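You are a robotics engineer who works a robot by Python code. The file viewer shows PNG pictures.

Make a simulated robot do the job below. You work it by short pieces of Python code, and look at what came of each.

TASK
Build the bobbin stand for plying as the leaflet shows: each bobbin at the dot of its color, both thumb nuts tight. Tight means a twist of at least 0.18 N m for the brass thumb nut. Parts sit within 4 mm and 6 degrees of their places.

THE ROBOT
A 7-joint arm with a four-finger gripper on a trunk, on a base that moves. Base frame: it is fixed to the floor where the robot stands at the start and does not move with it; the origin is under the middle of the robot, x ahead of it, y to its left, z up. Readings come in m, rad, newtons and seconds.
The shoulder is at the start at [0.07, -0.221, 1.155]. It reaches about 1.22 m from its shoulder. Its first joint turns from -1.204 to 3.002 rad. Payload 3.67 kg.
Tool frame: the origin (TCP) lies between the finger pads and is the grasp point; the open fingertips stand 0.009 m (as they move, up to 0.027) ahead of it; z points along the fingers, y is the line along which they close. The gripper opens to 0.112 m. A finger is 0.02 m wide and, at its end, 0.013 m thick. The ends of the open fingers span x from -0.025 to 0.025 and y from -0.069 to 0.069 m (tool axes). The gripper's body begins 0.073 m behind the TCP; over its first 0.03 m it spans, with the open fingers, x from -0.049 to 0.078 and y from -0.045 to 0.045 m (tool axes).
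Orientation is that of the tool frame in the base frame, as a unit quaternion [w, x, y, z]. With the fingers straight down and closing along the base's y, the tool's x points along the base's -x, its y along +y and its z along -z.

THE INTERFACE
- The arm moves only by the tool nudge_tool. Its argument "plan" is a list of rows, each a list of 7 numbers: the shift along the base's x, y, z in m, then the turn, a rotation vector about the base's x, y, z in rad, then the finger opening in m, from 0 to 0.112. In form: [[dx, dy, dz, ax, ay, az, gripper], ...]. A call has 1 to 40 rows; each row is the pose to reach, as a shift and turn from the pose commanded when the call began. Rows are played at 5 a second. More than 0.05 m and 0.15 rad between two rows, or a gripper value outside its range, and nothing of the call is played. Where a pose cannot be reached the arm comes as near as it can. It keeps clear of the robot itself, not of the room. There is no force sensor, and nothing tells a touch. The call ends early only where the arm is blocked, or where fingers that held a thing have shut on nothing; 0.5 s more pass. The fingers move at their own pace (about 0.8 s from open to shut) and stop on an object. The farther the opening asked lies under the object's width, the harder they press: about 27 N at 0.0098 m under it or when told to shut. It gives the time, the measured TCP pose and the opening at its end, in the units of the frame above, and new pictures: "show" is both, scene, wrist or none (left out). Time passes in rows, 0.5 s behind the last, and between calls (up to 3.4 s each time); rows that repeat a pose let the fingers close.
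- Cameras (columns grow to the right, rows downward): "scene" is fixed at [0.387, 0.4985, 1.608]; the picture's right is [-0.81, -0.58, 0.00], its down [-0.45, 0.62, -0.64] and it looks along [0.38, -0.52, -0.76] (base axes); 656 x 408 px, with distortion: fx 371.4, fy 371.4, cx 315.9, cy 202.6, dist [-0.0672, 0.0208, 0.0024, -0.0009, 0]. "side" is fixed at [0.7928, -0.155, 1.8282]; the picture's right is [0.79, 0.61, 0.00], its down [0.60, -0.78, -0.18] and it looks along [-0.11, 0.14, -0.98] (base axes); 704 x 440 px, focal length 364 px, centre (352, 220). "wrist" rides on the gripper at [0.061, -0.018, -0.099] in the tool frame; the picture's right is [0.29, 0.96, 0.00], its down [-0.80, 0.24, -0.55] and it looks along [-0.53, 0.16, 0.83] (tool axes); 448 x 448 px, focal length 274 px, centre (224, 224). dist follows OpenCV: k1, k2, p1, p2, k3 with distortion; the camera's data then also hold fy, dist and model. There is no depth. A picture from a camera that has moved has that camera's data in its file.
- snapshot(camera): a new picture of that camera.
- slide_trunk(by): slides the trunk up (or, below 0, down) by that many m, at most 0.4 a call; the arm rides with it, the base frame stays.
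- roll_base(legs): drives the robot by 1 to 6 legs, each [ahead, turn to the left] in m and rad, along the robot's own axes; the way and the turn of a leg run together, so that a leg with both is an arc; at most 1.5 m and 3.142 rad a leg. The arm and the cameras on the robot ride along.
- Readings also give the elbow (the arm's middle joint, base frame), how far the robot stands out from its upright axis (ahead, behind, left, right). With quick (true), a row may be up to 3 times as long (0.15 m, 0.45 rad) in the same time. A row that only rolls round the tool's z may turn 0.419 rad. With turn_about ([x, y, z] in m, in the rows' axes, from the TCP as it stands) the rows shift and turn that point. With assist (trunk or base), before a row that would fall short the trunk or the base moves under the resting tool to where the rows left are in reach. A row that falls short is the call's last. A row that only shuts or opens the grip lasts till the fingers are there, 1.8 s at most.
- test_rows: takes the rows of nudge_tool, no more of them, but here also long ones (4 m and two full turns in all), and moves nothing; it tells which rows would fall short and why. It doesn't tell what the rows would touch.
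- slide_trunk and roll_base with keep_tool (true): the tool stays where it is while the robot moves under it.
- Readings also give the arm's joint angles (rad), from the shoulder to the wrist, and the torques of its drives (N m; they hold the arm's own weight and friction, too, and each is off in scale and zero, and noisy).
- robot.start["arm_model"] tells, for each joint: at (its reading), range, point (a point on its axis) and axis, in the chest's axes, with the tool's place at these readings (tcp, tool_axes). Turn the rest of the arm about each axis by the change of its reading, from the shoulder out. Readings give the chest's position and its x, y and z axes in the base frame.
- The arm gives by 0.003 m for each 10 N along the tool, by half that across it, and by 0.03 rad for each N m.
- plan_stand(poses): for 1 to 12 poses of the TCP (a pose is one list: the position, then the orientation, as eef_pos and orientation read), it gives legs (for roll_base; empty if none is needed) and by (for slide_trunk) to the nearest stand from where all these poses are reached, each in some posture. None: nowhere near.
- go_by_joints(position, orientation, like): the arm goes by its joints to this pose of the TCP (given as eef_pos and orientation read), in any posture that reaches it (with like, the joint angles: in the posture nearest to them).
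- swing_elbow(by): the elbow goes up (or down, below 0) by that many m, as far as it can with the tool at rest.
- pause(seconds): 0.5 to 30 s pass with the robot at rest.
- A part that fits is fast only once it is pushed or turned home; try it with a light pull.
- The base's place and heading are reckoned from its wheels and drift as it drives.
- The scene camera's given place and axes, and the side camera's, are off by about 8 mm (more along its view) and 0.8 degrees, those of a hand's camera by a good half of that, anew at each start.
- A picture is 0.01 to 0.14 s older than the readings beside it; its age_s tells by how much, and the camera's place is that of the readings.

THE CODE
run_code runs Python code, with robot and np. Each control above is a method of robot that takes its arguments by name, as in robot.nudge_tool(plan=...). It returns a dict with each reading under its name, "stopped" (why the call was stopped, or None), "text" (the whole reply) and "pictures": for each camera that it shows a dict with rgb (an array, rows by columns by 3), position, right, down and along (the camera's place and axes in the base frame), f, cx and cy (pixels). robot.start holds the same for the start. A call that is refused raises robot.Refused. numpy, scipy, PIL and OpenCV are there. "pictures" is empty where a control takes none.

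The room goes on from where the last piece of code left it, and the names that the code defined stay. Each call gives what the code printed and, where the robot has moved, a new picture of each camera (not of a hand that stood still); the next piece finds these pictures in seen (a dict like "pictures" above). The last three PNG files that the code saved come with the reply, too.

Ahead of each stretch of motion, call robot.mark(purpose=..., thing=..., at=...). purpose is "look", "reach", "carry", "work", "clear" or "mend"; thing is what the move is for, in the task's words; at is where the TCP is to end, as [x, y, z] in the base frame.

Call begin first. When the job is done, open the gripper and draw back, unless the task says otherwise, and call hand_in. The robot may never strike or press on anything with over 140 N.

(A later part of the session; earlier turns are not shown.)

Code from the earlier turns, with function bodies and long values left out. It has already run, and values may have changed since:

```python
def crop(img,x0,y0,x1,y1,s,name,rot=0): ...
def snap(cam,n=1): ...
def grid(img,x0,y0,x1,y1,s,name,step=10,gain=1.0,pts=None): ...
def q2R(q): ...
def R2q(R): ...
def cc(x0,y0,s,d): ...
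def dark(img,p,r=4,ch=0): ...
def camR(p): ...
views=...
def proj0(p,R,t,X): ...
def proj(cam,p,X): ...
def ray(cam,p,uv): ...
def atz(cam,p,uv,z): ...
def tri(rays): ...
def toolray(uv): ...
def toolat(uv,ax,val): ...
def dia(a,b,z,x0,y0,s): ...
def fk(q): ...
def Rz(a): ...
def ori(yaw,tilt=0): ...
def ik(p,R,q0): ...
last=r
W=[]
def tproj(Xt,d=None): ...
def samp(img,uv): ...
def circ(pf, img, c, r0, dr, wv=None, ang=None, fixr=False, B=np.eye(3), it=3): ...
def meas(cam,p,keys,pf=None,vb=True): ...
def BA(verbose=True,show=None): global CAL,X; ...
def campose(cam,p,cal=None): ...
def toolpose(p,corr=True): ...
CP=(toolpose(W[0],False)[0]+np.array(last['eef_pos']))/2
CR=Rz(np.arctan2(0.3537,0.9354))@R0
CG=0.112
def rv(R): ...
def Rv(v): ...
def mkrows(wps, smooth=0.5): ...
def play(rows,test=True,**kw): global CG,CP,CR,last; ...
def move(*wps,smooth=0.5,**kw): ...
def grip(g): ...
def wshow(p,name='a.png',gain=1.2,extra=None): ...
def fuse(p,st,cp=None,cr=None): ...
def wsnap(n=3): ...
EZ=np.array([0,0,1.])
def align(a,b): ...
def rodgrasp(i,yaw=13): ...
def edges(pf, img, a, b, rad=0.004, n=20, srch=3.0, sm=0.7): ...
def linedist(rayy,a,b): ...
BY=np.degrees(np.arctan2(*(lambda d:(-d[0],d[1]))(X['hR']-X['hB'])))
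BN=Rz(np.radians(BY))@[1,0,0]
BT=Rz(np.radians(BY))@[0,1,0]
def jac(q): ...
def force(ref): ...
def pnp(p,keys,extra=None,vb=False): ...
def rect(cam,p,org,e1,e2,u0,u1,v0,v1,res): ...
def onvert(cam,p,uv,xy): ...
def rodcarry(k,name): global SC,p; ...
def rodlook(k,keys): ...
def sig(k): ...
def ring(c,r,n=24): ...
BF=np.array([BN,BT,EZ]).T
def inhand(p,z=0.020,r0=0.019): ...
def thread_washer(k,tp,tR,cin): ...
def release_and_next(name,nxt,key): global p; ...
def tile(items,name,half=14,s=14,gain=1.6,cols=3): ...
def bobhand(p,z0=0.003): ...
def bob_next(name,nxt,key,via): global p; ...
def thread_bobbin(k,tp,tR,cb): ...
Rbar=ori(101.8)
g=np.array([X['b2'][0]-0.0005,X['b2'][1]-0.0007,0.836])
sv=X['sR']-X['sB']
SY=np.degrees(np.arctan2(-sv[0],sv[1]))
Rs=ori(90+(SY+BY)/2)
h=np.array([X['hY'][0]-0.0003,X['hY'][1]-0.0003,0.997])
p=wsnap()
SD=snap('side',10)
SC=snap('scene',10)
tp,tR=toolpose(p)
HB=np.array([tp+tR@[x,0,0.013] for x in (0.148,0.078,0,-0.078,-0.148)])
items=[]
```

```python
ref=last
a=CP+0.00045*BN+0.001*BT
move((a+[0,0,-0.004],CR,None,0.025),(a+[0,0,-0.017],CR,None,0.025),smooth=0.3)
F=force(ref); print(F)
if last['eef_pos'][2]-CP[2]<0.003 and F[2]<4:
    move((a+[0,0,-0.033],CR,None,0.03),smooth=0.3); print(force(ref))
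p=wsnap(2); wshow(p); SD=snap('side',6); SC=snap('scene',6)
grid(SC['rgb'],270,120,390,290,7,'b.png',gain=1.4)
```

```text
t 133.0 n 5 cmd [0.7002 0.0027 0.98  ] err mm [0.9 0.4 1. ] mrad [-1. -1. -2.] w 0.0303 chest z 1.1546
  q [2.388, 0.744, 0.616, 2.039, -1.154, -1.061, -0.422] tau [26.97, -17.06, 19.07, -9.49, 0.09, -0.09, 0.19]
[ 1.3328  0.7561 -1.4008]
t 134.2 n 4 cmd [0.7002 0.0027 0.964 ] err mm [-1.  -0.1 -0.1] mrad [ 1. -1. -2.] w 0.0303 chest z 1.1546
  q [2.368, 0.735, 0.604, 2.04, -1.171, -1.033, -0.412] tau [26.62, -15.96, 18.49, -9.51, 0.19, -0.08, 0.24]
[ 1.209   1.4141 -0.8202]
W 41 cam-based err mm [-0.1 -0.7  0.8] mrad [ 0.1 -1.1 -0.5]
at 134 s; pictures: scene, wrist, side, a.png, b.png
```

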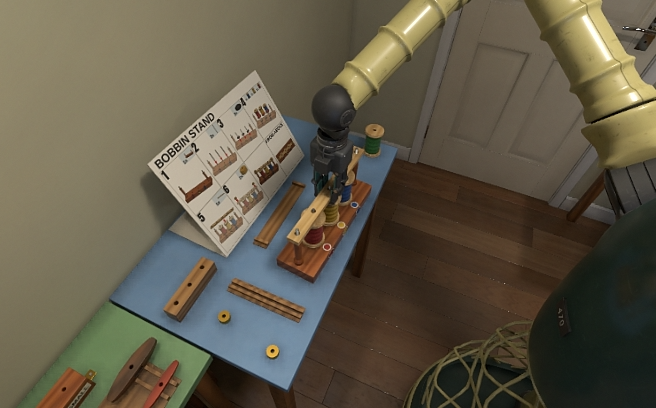

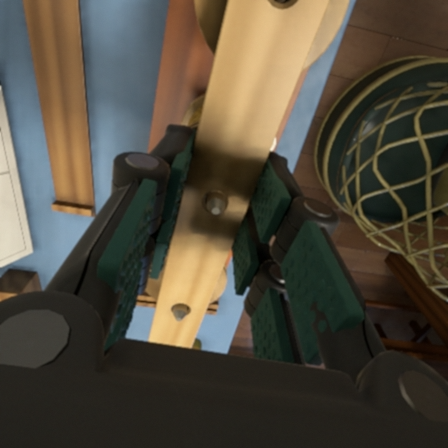

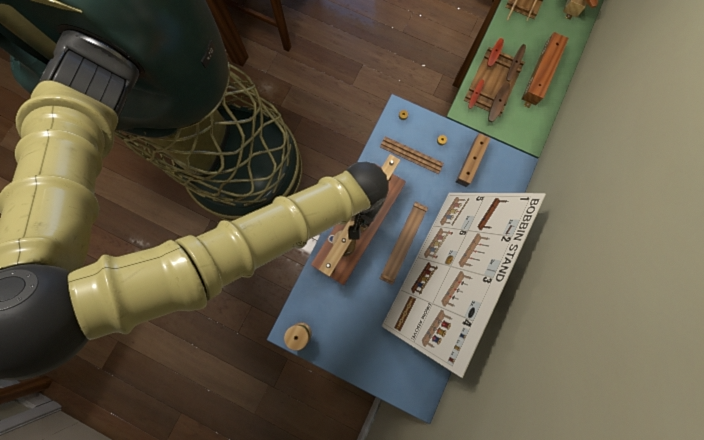

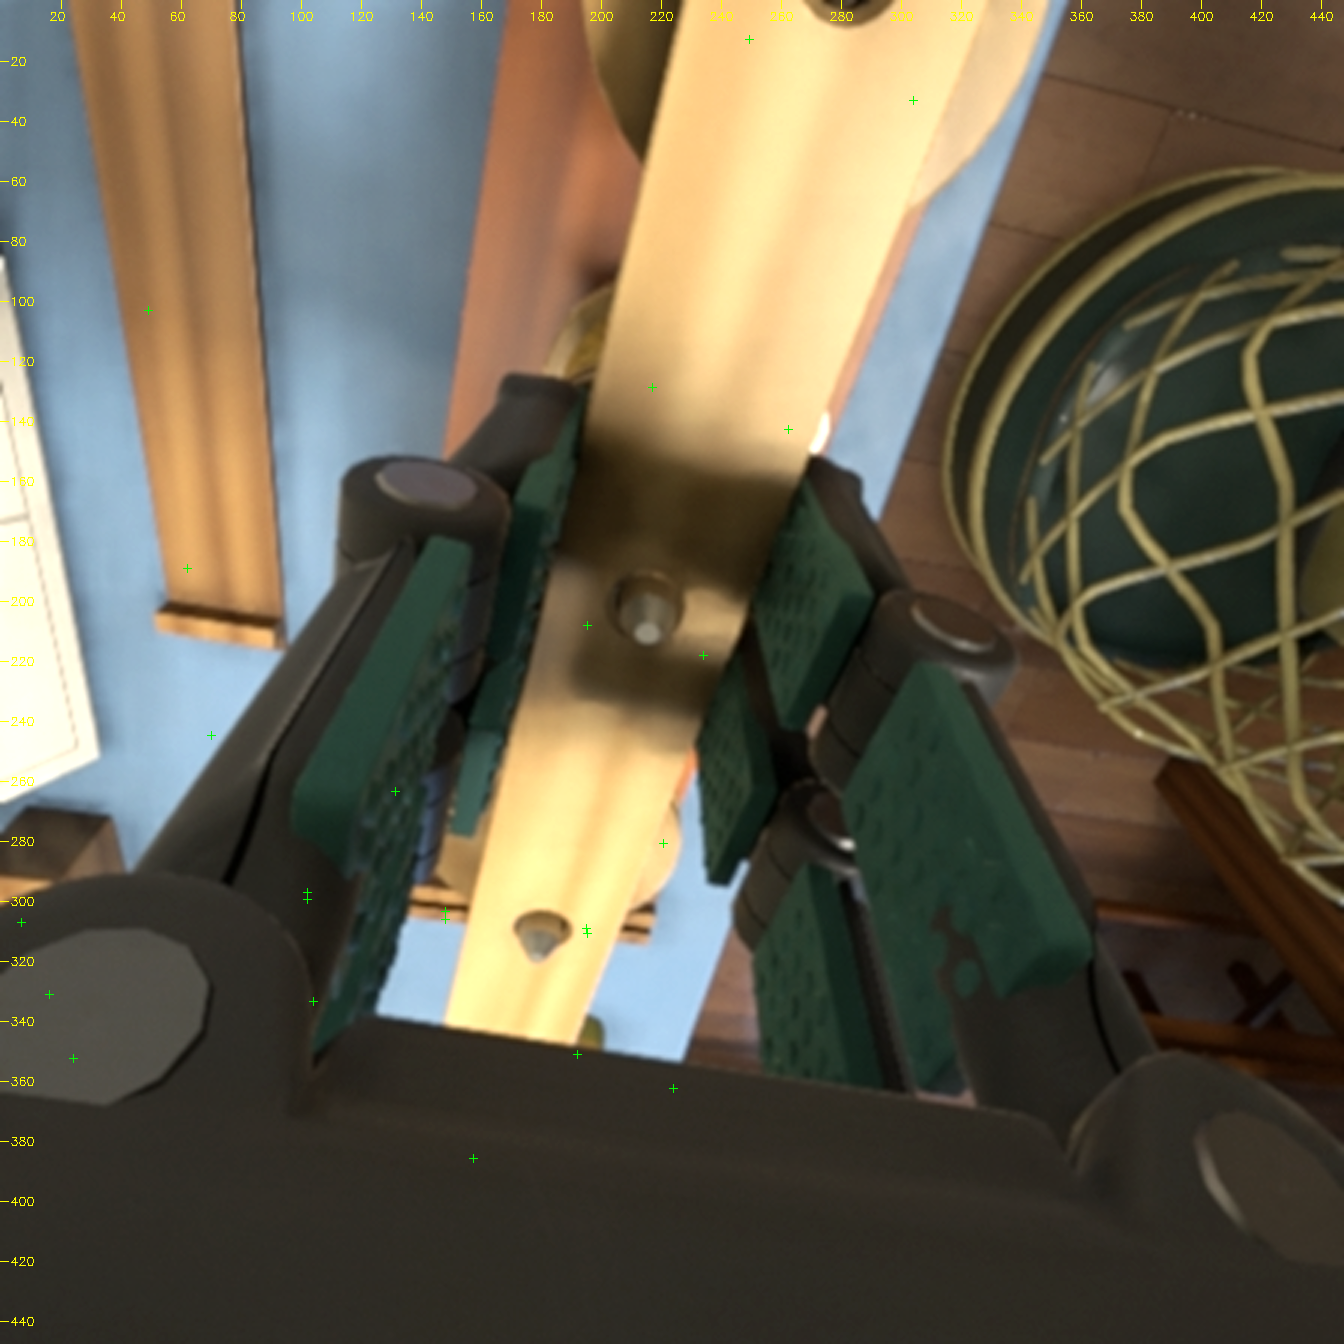

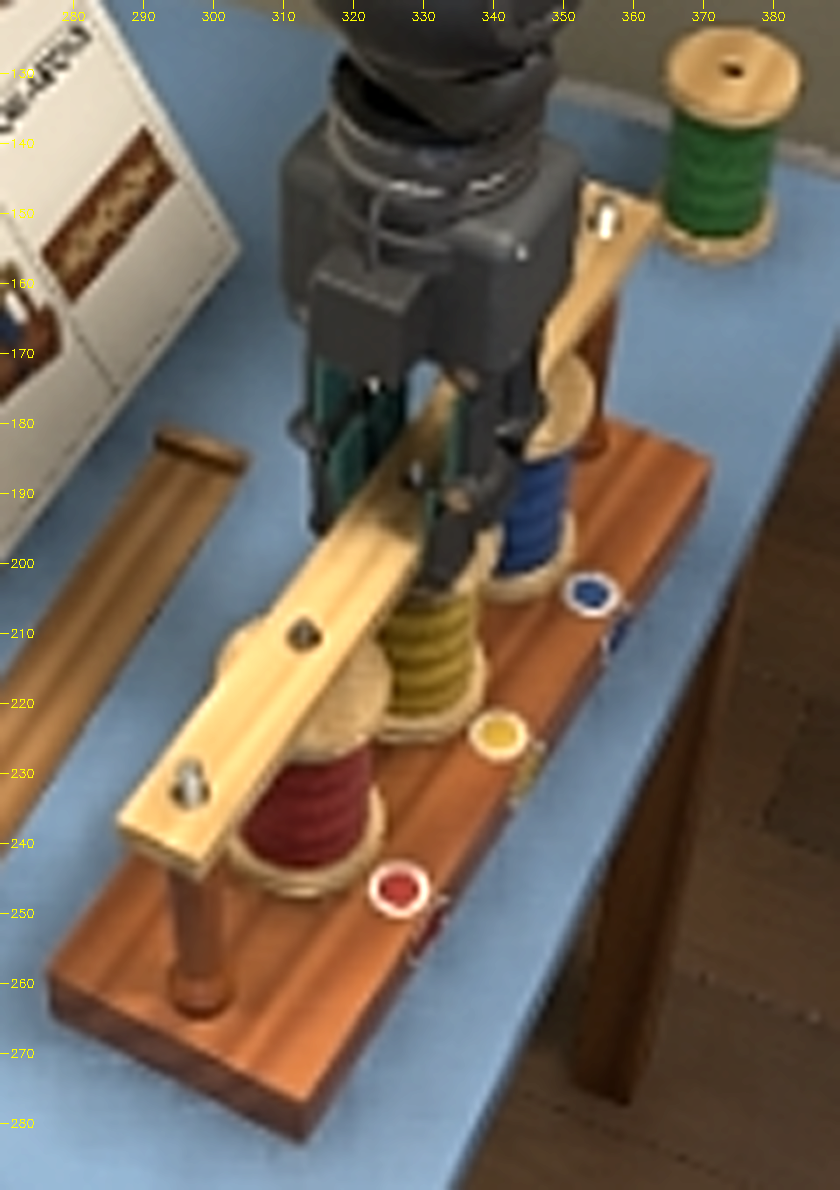

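```python
ref=last
move((CP+[0,0,-0.0035],CR,None,0.02),smooth=0.2); print(force(ref)); print(last['text'])
pp=W[19]; pf=lambda Z: proj('wrist',pp,Z)
c,r_,e=circ(pf,pp['rgb'],X['n1'],0.0128,0.002,(-1,-.3,0.3)); print(c,r_,e,X['n1'],X['n0'])
grid(pp['rgb'],335,150,405,212,14,'a.png',pts=pf(np.vstack([ring(c,r_),ring(c-[0,0,0.015],r_)[10:21],ring(c,0.004,10)])))
```

```text
t 134.7 n 2 cmd [0.7002 0.0027 0.9605] err mm [-0.7  0.   3.3] mrad [ 4. -1. -2.] w 0.0303 chest z 1.1548
  q [2.367, 0.735, 0.602, 2.04, -1.171, -1.031, -0.414] tau [23.46, -17.12, 17.78, -6.39, 0.41, 0.52, 0.23]
[ 2.5132 -3.3162  5.6362]
clock: 134.7
eef_pos: [0.6995, 0.0027, 0.9638]
orientation: [-0.002, 0.746, -0.666, -0.001]
width: 0.0303
joint angles: [2.367, 0.735, 0.602, 2.04, -1.171, -1.031, -0.414]
joint torques: [23.46, -17.12, 17.78, -6.39, 0.41, 0.52, 0.23]
elbow: [0.5434, -0.3885, 1.4201]
joints allow a turn about the tool's z of: [4.712, -2.618]
trunk travel left (down, up): [-0.603, 0.237]
robot x, y, heading: [0.0032, -0.0025, 0.367]
stands out: [0.722, 0.28, 0.3, 0.653]
chest position: [-0.0001, -0.0003, 1.1548]
chest axes: [[0.9354, 0.3535, 0.0002], [-0.3535, 0.9354, 0.0007], [0.0001, -0.0007, 1.0]]
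[0.6027 0.3435 0.8137] 0.012437943574589506 0.00013322296953187374 [0.6031 0.3445 0.8137] [0.7402 0.3497 0.8137]
at 135 s; pictures: scene, wrist, side, a.png
```

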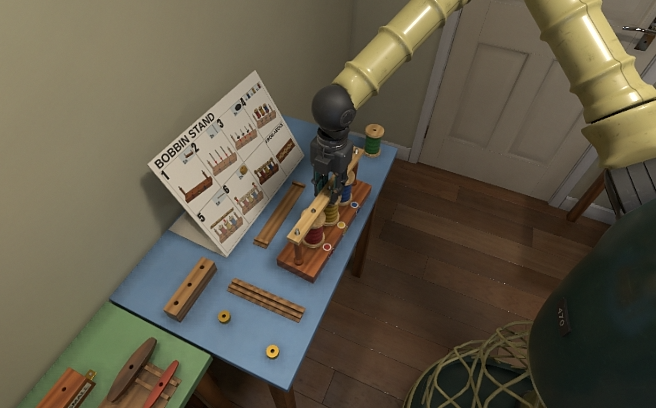

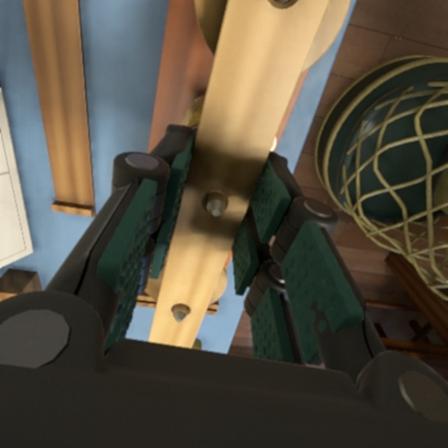

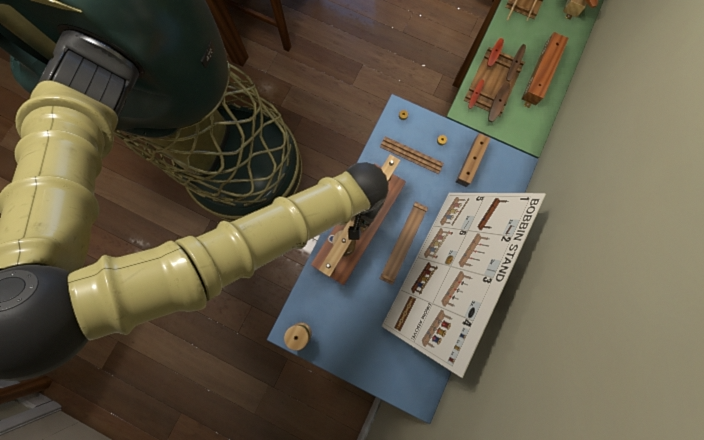

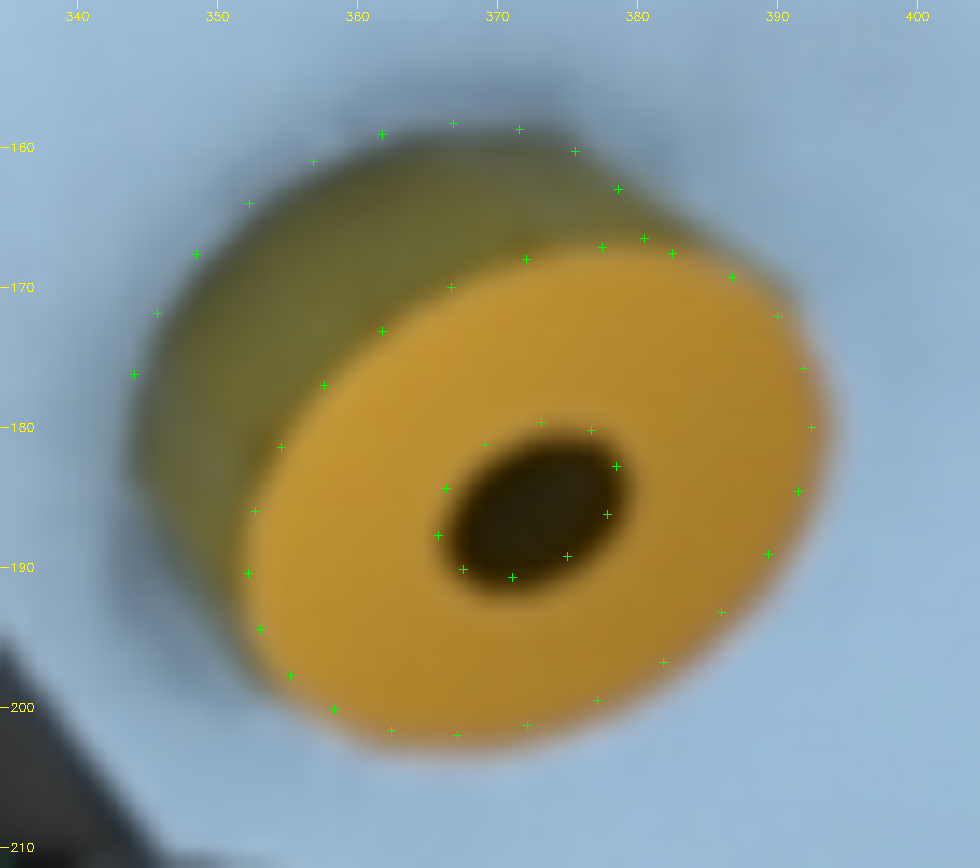

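```python
robot.mark(purpose='clear',thing='top bar',at=[CP[0],CP[1],1.015])
grip(0.044)
Rn=ori(200)
g=np.array([X['n0'][0]-0.001,X['n0'][1]-0.0007,0.8295])
robot.mark(purpose='reach',thing='first brass thumb nut',at=g.tolist())
move(([CP[0],CP[1],1.022],CR,0.044,0.12),([0.73,0.245,1.005],ori(180),0.044,0.17),(g+[0,0,0.075],Rn,0.044,0.17),(g,Rn,0.044,0.09))
p=wsnap(2); wshow(p); SD=snap('side',6); SC=snap('scene',6); SCbar=SC; SDbar=SD
grid(SC['rgb'],270,120,390,290,7,'b.png',gain=1.4)
meas('side',SD,['dR'])
```

```text
t 135.5 n 1 cmd [0.7002 0.0027 0.9605] err mm [-0.1  1.1  2.1] mrad [ 4. -1. -2.] w 0.0444 chest z 1.1546
  q [2.365, 0.735, 0.602, 2.04, -1.173, -1.028, -0.414] tau [26.83, -16.74, 18.49, -9.08, 0.15, -0.06, 0.28]
t 140.8 n 25 cmd [0.7392 0.349  0.8295] err mm [ 0.4 -0.1  0.2] mrad [ 0. -2.  3.] w 0.0444 chest z 1.1551
  q [1.806, 0.208, 0.997, 1.424, -1.23, -1.103, -2.066] tau [38.89, 3.2, 20.55, -7.12, 0.16, 0.05, 0.24]
W 42 cam-based err mm [1.6 0.2 0.4] mrad [2.6 0.3 3.6]
dR [ 0.6 -0.1] r 8.66 e 0.23 |
at 141 s; pictures: scene, wrist, side, a.png, b.png
```

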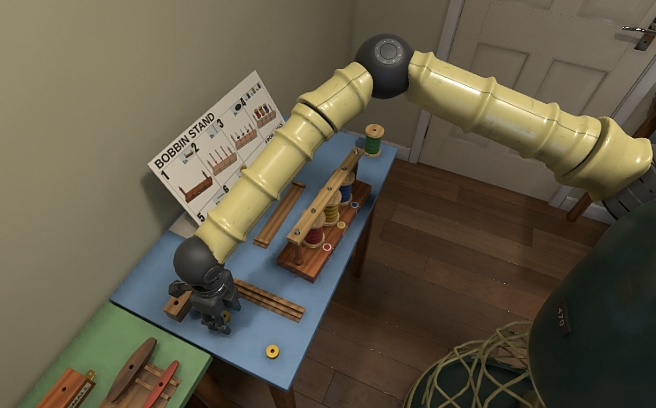

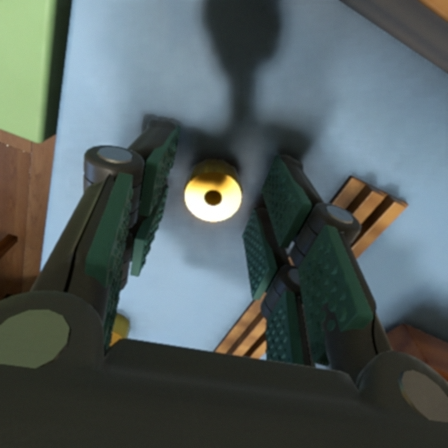

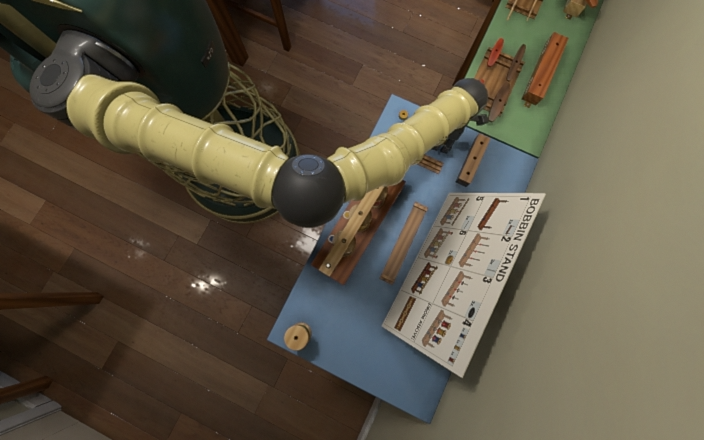

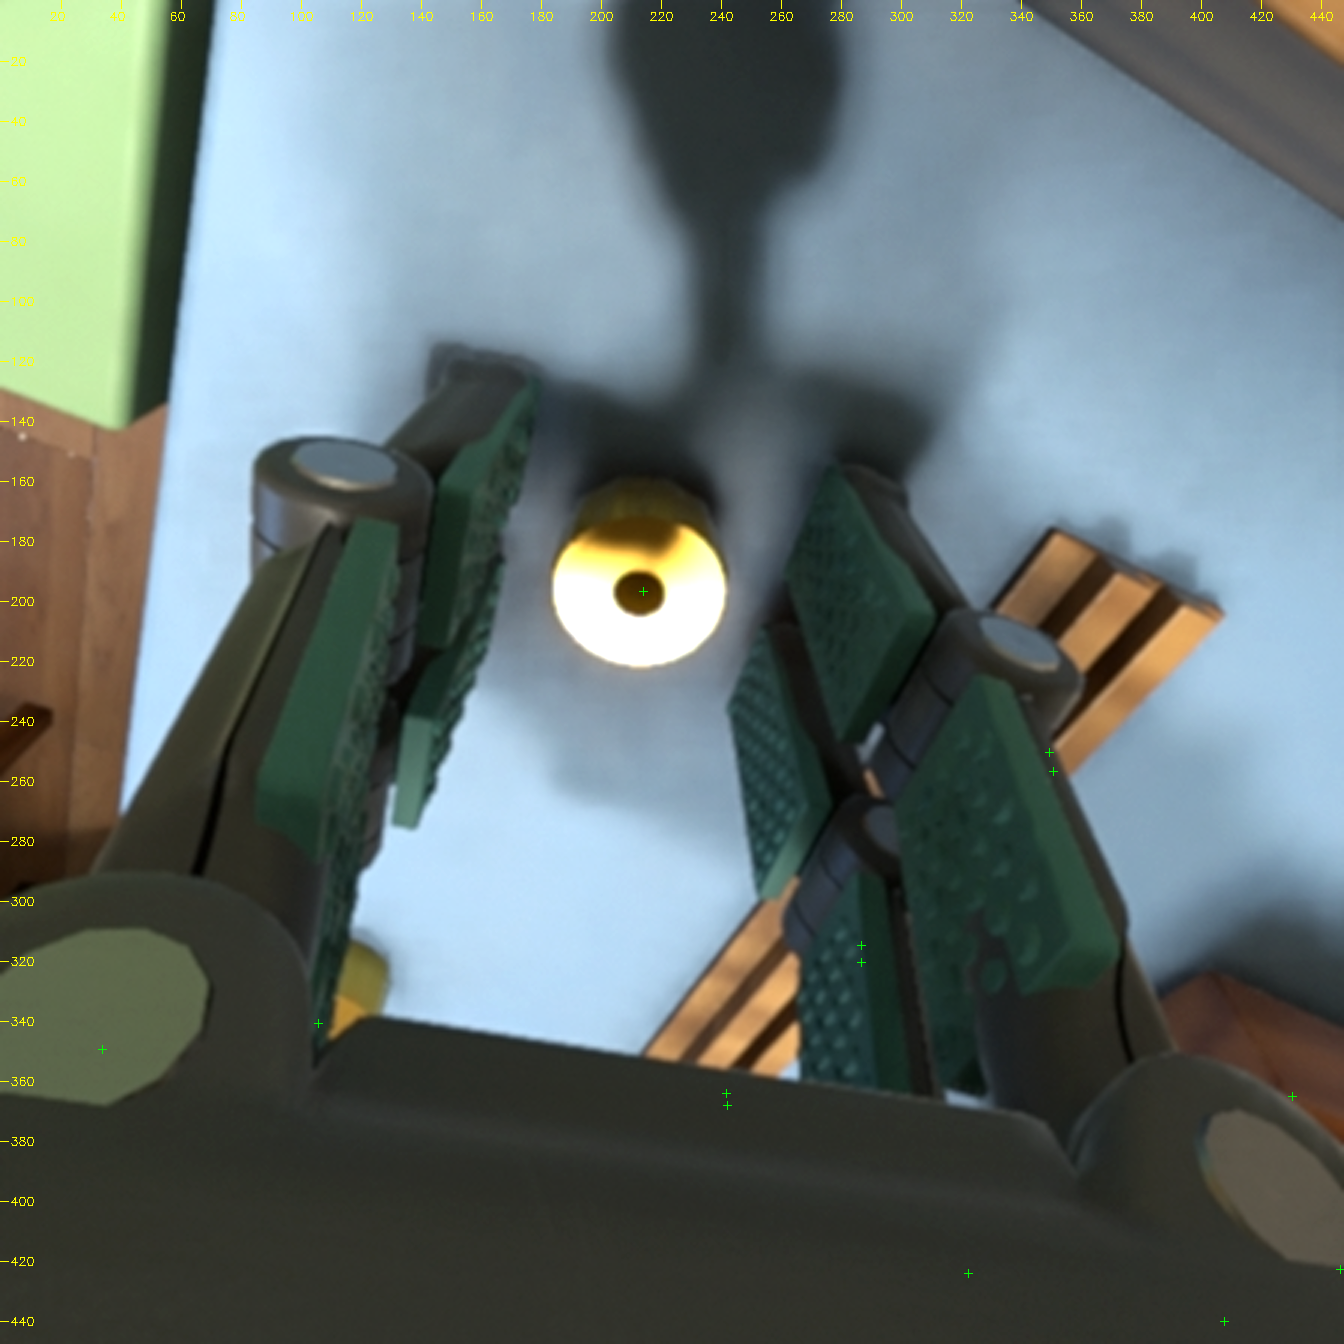

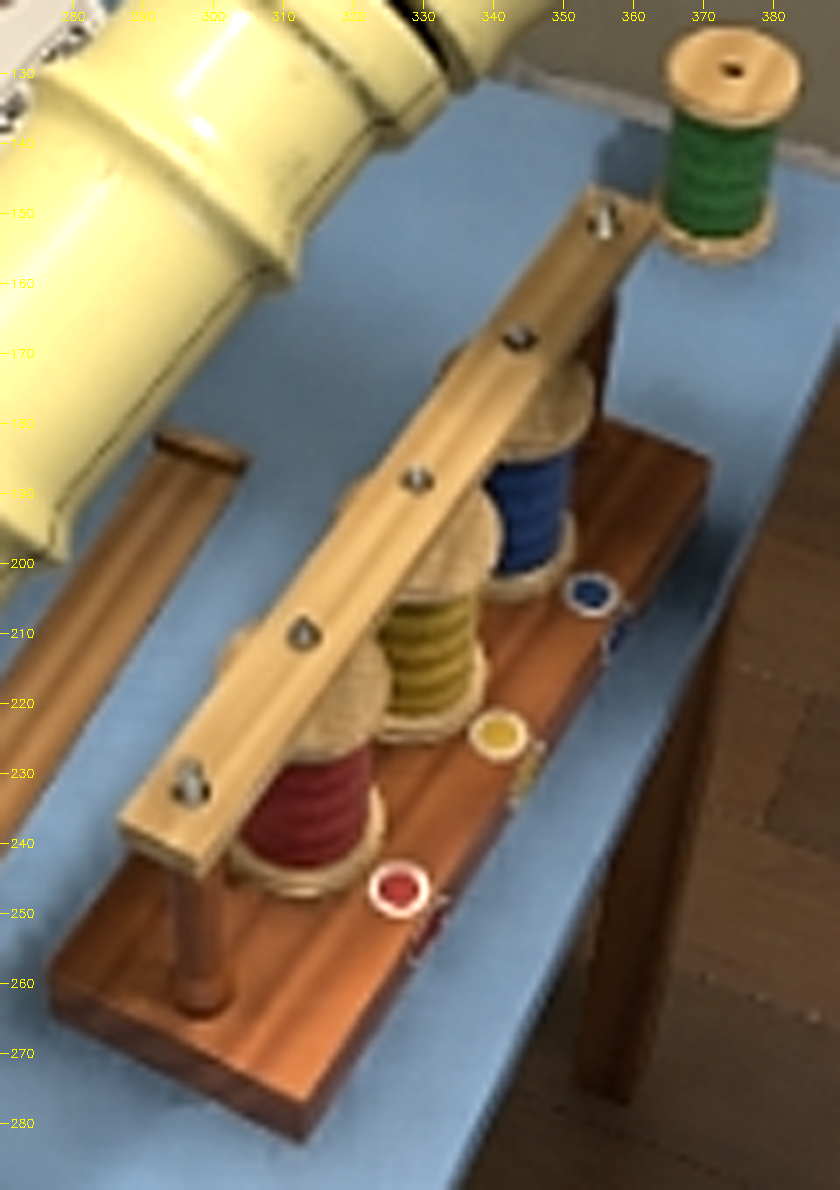

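```python
def nuthand(p,z0=0.016):
    c,r,e=circ(tproj,p['rgb'],[0,0,z0],0.013,0.002,None,ang=range(110,255,5)); c3,r3,e3=circ(tproj,p['rgb'],[0,0,z0],0.004,0.002,(1,1,0))
    print('nut',c*1000,r*1000,'hole',c3*1000,r3*1000); return c3
nuthand(p)
views.append(dict(cam='wrist',p=p,obs=meas('wrist',p,['n0'])))
grip(0.010); assert 0.02<last['width']<0.028
STUD={'R':X['hY']+BF@[0.0008,0.1478,0.1323],'B':X['hY']+BF@[-0.0001,-0.1479,0.1323]}
YAW=228; Rn=ori(YAW)
h=STUD['R']+[-0.0005,-0.0005,0.08]
robot.mark(purpose='carry',thing='first brass thumb nut',at=[h[0],h[1],0.992])
move((CP+[0,0,0.12],CR,None,0.15),([0.715,0.26,1.045],ori(212),None,0.17),(h,Rn,None,0.13))
p=wsnap(); nuthand(p); wshow(p); print(last['text'])
```

```text
nut [-0.1549 -0.8514 16.    ] 13.295366477264412 hole [-0.043  -0.8757 16.    ] 3.9719268286050062
n0 [-0.7  0.1] r 3.98 e 0.05 | 
t 141.6 n 1 cmd [0.7392 0.349  0.8295] err mm [0.6 1.9 2.4] mrad [ 0. -2.  3.] w 0.0258 chest z 1.1551
  q [1.808, 0.208, 0.997, 1.424, -1.229, -1.105, -2.066] tau [38.03, 2.11, 19.99, -7.35, 0.16, 0.13, 0.26]
t 144.9 n 15 cmd [0.6833 0.1483 1.046 ] err mm [ 0.5 -0.3  2. ] mrad [ 1.  3. -4.] w 0.0258 chest z 1.155
  q [2.126, 0.641, 1.094, 1.895, -1.182, -1.326, -2.515] tau [30.35, -8.16, 21.74, -9.49, 0.18, 0.02, 0.21]
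W 43 cam-based err mm [1.7 1.5 2.3] mrad [3.7 1.6 1. ]
nut [-0.0484 -0.1141 16.    ] 13.269900324640414 hole [-0.1618 -0.1418 16.    ] 4.069722734112388
clock: 144.9
eef_pos: [0.6838, 0.148, 1.048]
orientation: [-0.001, 0.914, 0.405, -0.001]
width: 0.0258
joint angles: [2.126, 0.641, 1.094, 1.895, -1.182, -1.326, -2.515]
joint torques: [30.35, -8.16, 21.74, -9.49, 0.18, 0.02, 0.21]
elbow: [0.5993, -0.3124, 1.3691]
joints allow a turn about the tool's z of: [6.283, -0.524]
trunk travel left (down, up): [-0.603, 0.237]
robot x, y, heading: [0.0032, -0.0025, 0.367]
stands out: [0.761, 0.28, 0.3, 0.598]
chest position: [-0.0, -0.0003, 1.155]
chest axes: [[0.9354, 0.3536, 0.0], [-0.3536, 0.9354, 0.0007], [0.0002, -0.0007, 1.0]]
at 145 s; pictures: scene, wrist, side, a.png
```

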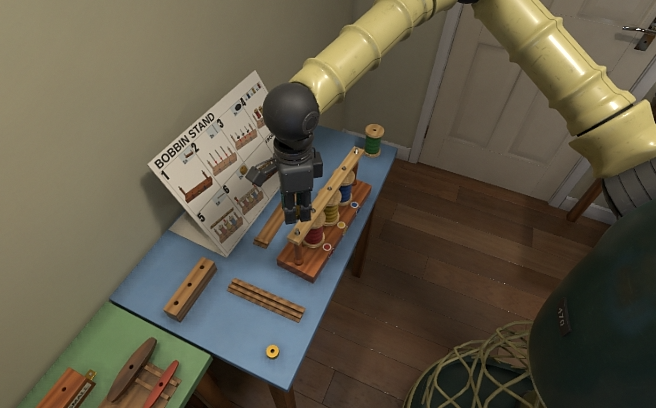

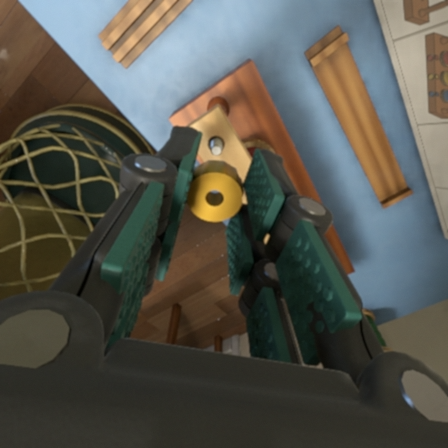

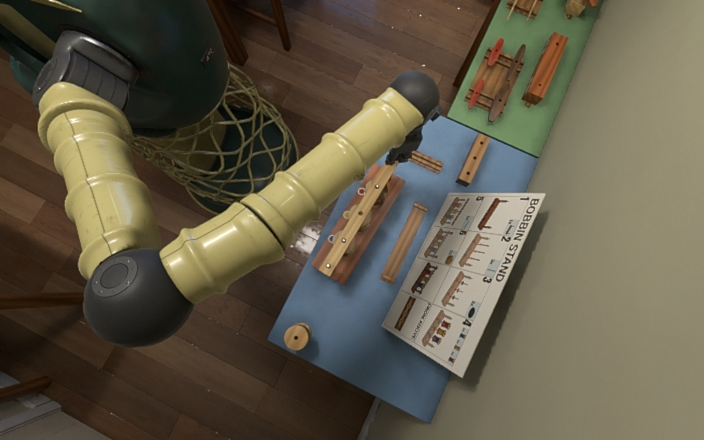

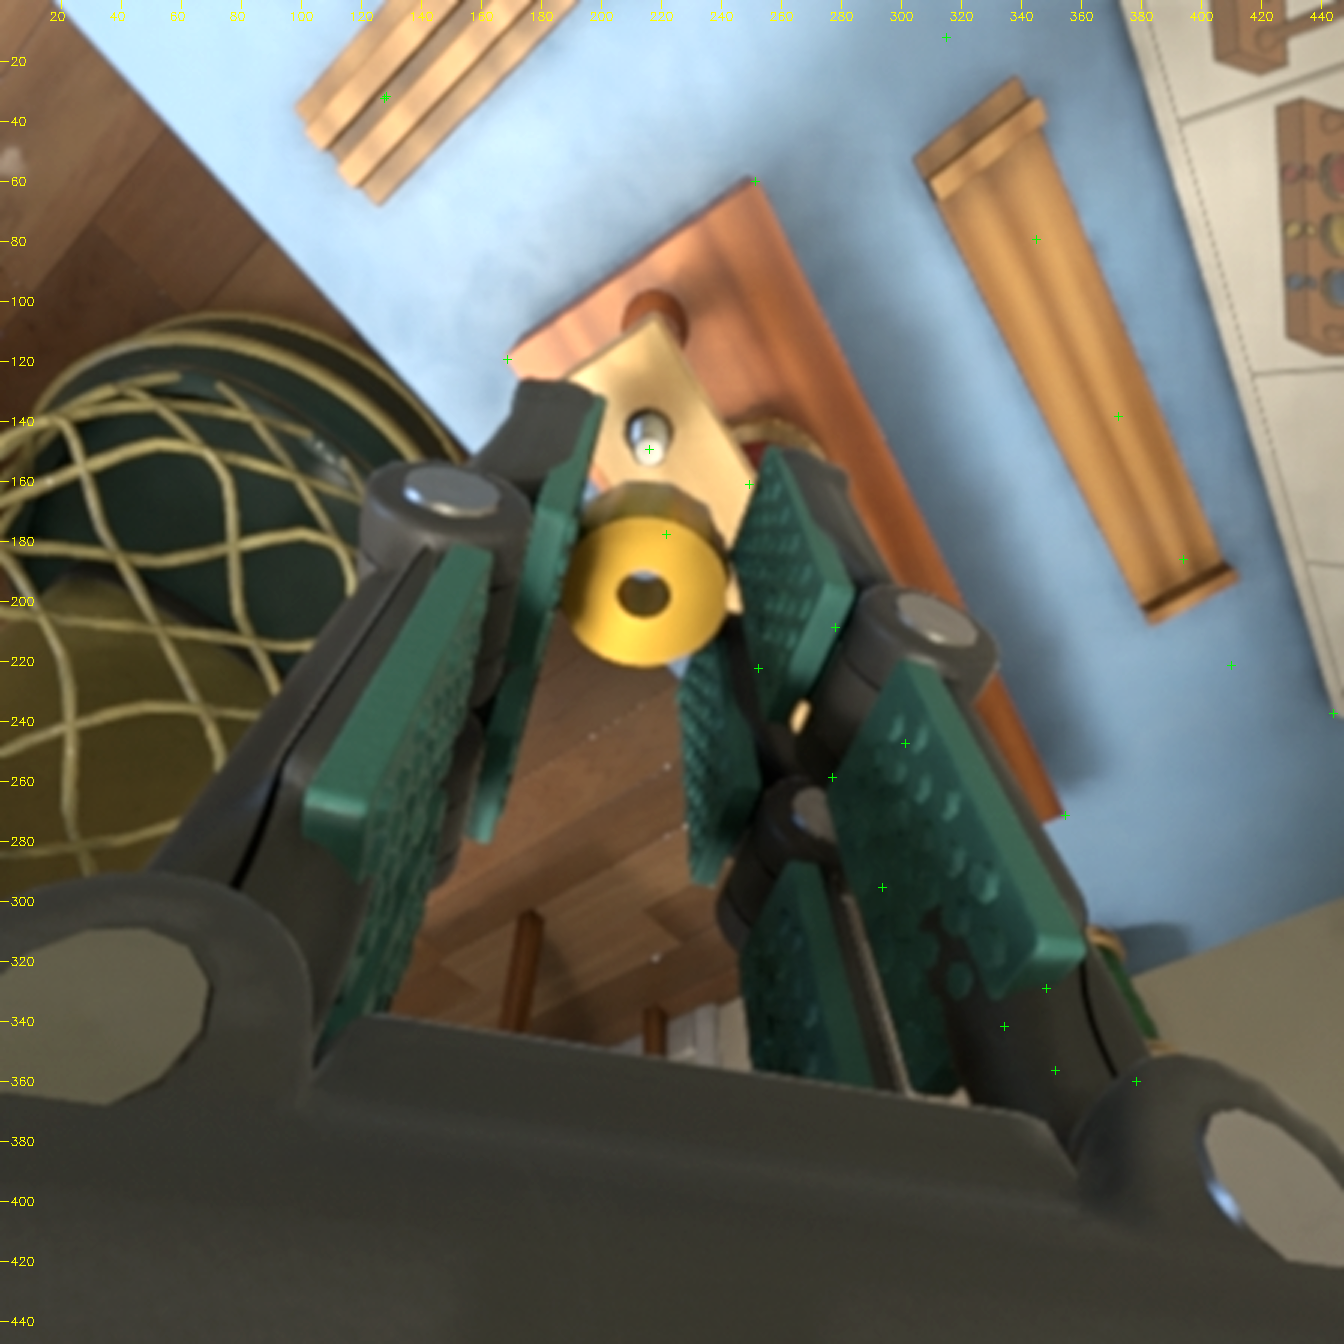

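```python
views.append(dict(cam='wrist',p=p,obs=cc(0,0,3,dict(c2=(754,181),c3=(506,359),c0=(1062,813)))))
tp,tR,o=pnp(p,[],extra=views[-1]['obs']); p['dv']*=0.5; tp,tR=toolpose(p)
pf=lambda Z: proj('wrist',p,Z)
ch,r_,e=circ(pf,p['rgb'],[*STUD['R'][:2],0.9515],0.0055,0.002,(1,0.3,-1),ang=range(-60,160,5)); print('bar hole',(ch-STUD['R'])*1000,r_,e)
cs,r_,e=circ(pf,p['rgb'],STUD['R'],0.0033,0.0015,(0.5,0,-1),ang=range(140,320,5)); print('stud',(cs-STUD['R'])*1000,r_,e)
grid(p['rgb'],190,98,250,168,16,'a.png',step=5,pts=pf(np.vstack([ring(STUD['R'],0.0033,8),STUD['R'],ring(np.array([*STUD['R'][:2],0.9515]),0.0063,12)])))
nb=tp+tR@[-0.0001,-0.0001,0.030]; print('nut bottom - stud',(nb-STUD['R'])*1000)
p43=p
```

```text
pnp [0.6841 0.1492 1.0482] vs cmd [0.9 0.8 2.2] [-0.6  0.6  0.3] rms 0.09
bar hole [ -0.3664  -0.2999 -14.5262] 0.005727188911807685 3.747024924004999e-05
stud [0.0984 0.1235 0.    ] 0.0030929281747012127 3.833377749448046e-05
nut bottom - stud [ 0.1375  0.1266 51.7914]
at 145 s; pictures: a.png
```

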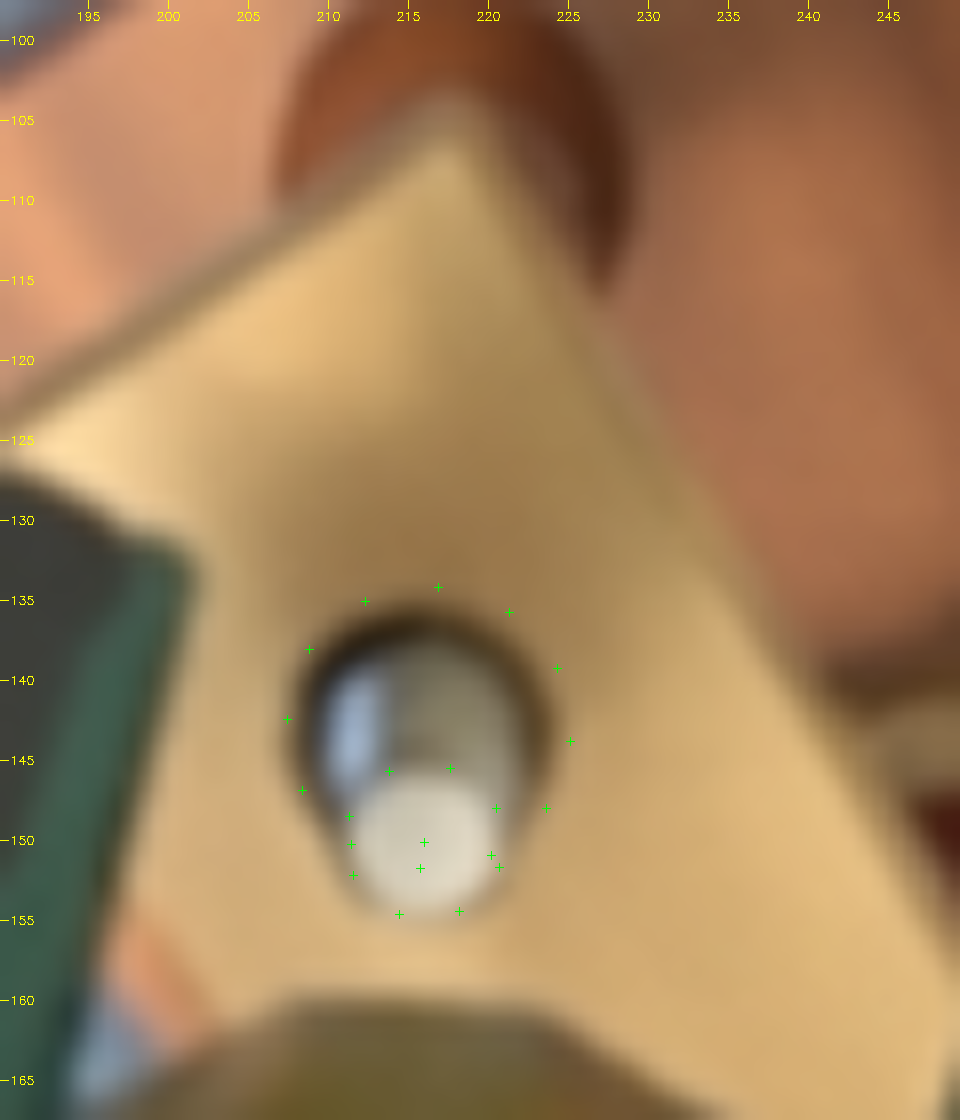

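```python
X['bc']=atz('wrist',p43,(217.3,105.3),0.9515); print((X['bc']-STUD['R'])@BF)
ref=last
move((CP+[0,0,-0.045],CR,None,0.07),(CP+[0,0,-0.0555],CR,None,0.02),smooth=0.3); print(force(ref))
p=wsnap(); nuthand(p); wshow(p)
grid(p['rgb'],170,100,270,235,9,'b.png',pts=proj('wrist',p,np.array([X['bc'],STUD['R']])))
```

```text
[ 0.0142  0.0207 -0.0145]
t 146.9 n 8 cmd [0.6833 0.1483 0.9905] err mm [ 1.5  0.7 -0.1] mrad [ 3.  8. -2.] w 0.0258 chest z 1.1555
  q [2.059, 0.639, 1.066, 1.915, -1.251, -1.265, -2.489] tau [31.77, -4.53, 21.14, -8.81, -0.22, -0.31, 0.27]
[-0.4265  3.9776 -1.9362]
W 44 cam-based err mm [2.4 2.1 1.4] mrad [4.4 4.6 0.2]
nut [ 0.0807 -0.0667 16.    ] 13.23705114594165 hole [-0.0388 -0.1877 16.    ] 4.015994670517057
at 147 s; pictures: scene, wrist, side, a.png, b.png
```

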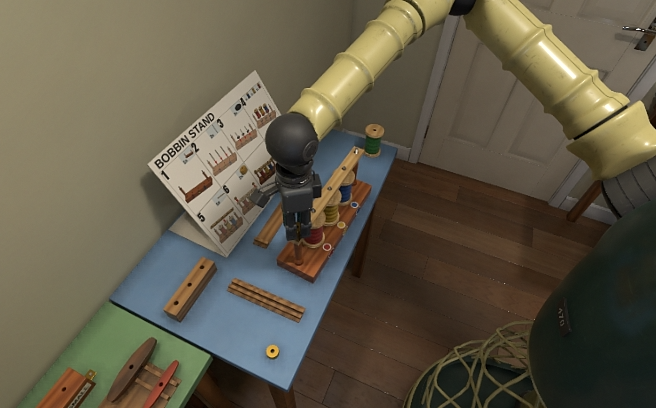

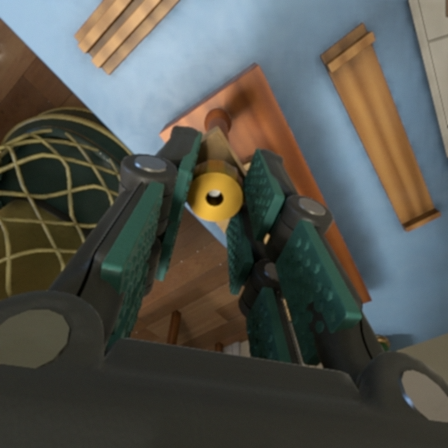

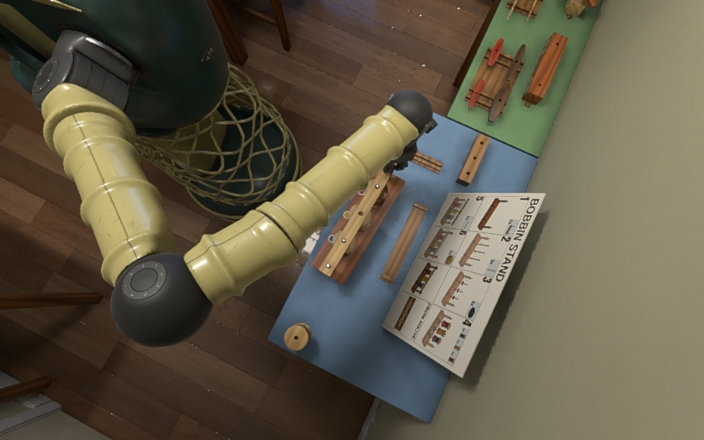

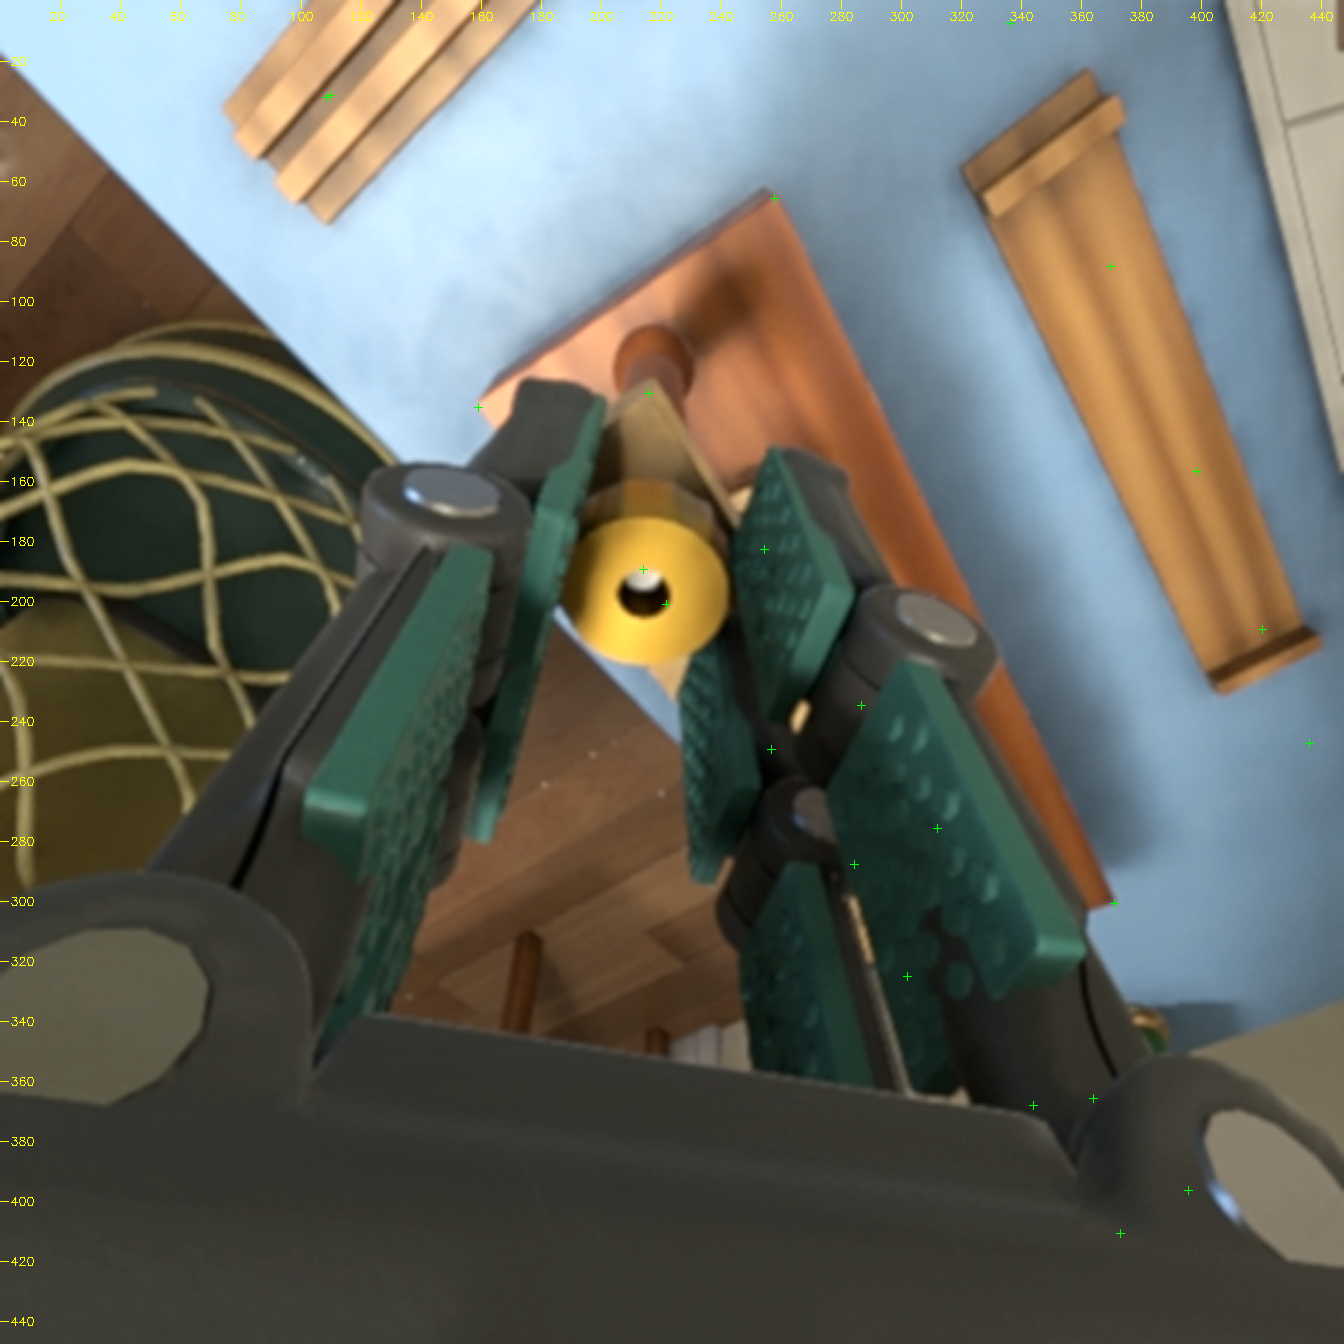

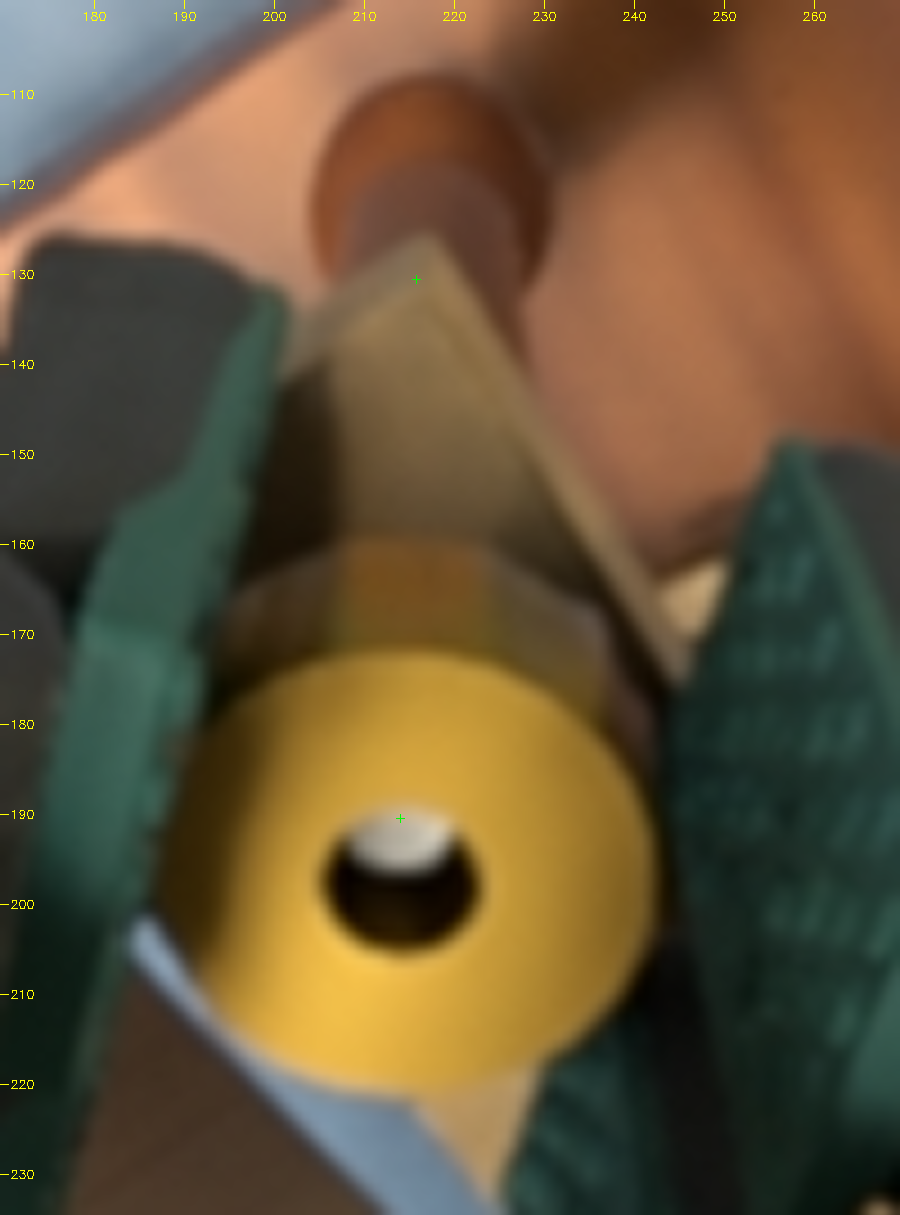

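```python
def turnrows(deg,dz=0,g=None,step=0.39,dxy=(0,0)):
    g=CG if g is None else g; a=np.radians(deg); n=max(int(np.ceil(abs(a)/step)),1)
    s=np.concatenate([(np.arange(n)+0.5)/n,[1]]) if n>1 else np.array([1.])
    return [[dxy[0]*k,dxy[1]*k,dz*k,0,0,a*k,g] for k in s]
robot.mark(purpose='work',thing='first brass thumb nut',at=[CP[0],CP[1],0.9815])
ref=last
move((CP+[0,0,-0.003],CR,None,0.02),smooth=0.2); print(force(ref))
p=wsnap(2)
rows=turnrows(-300,-0.001); print(robot.test_rows(plan=rows)['text'])
im=np.concatenate([W[i]['rgb'][100:235,170:270] for i in (-2,-1)],1); grid(im,0,0,200,135,7,'c.png',gain=1.2)
```

```text
t 147.5 n 2 cmd [0.6833 0.1483 0.9875] err mm [-0.3  0.2  2.5] mrad [ 4.  2. -2.] w 0.0258 chest z 1.1555
  q [2.059, 0.637, 1.065, 1.915, -1.255, -1.264, -2.487] tau [30.54, -3.92, 20.5, -8.24, -0.16, -0.37, 0.25]
[0.4012 0.6078 1.4265]
W 45 cam-based err mm [ 2.3 -0.2  1.5] mrad [ 5.3  2.2 -0.3]
every row is in reach
at 148 s; pictures: scene, wrist, side, c.png
```

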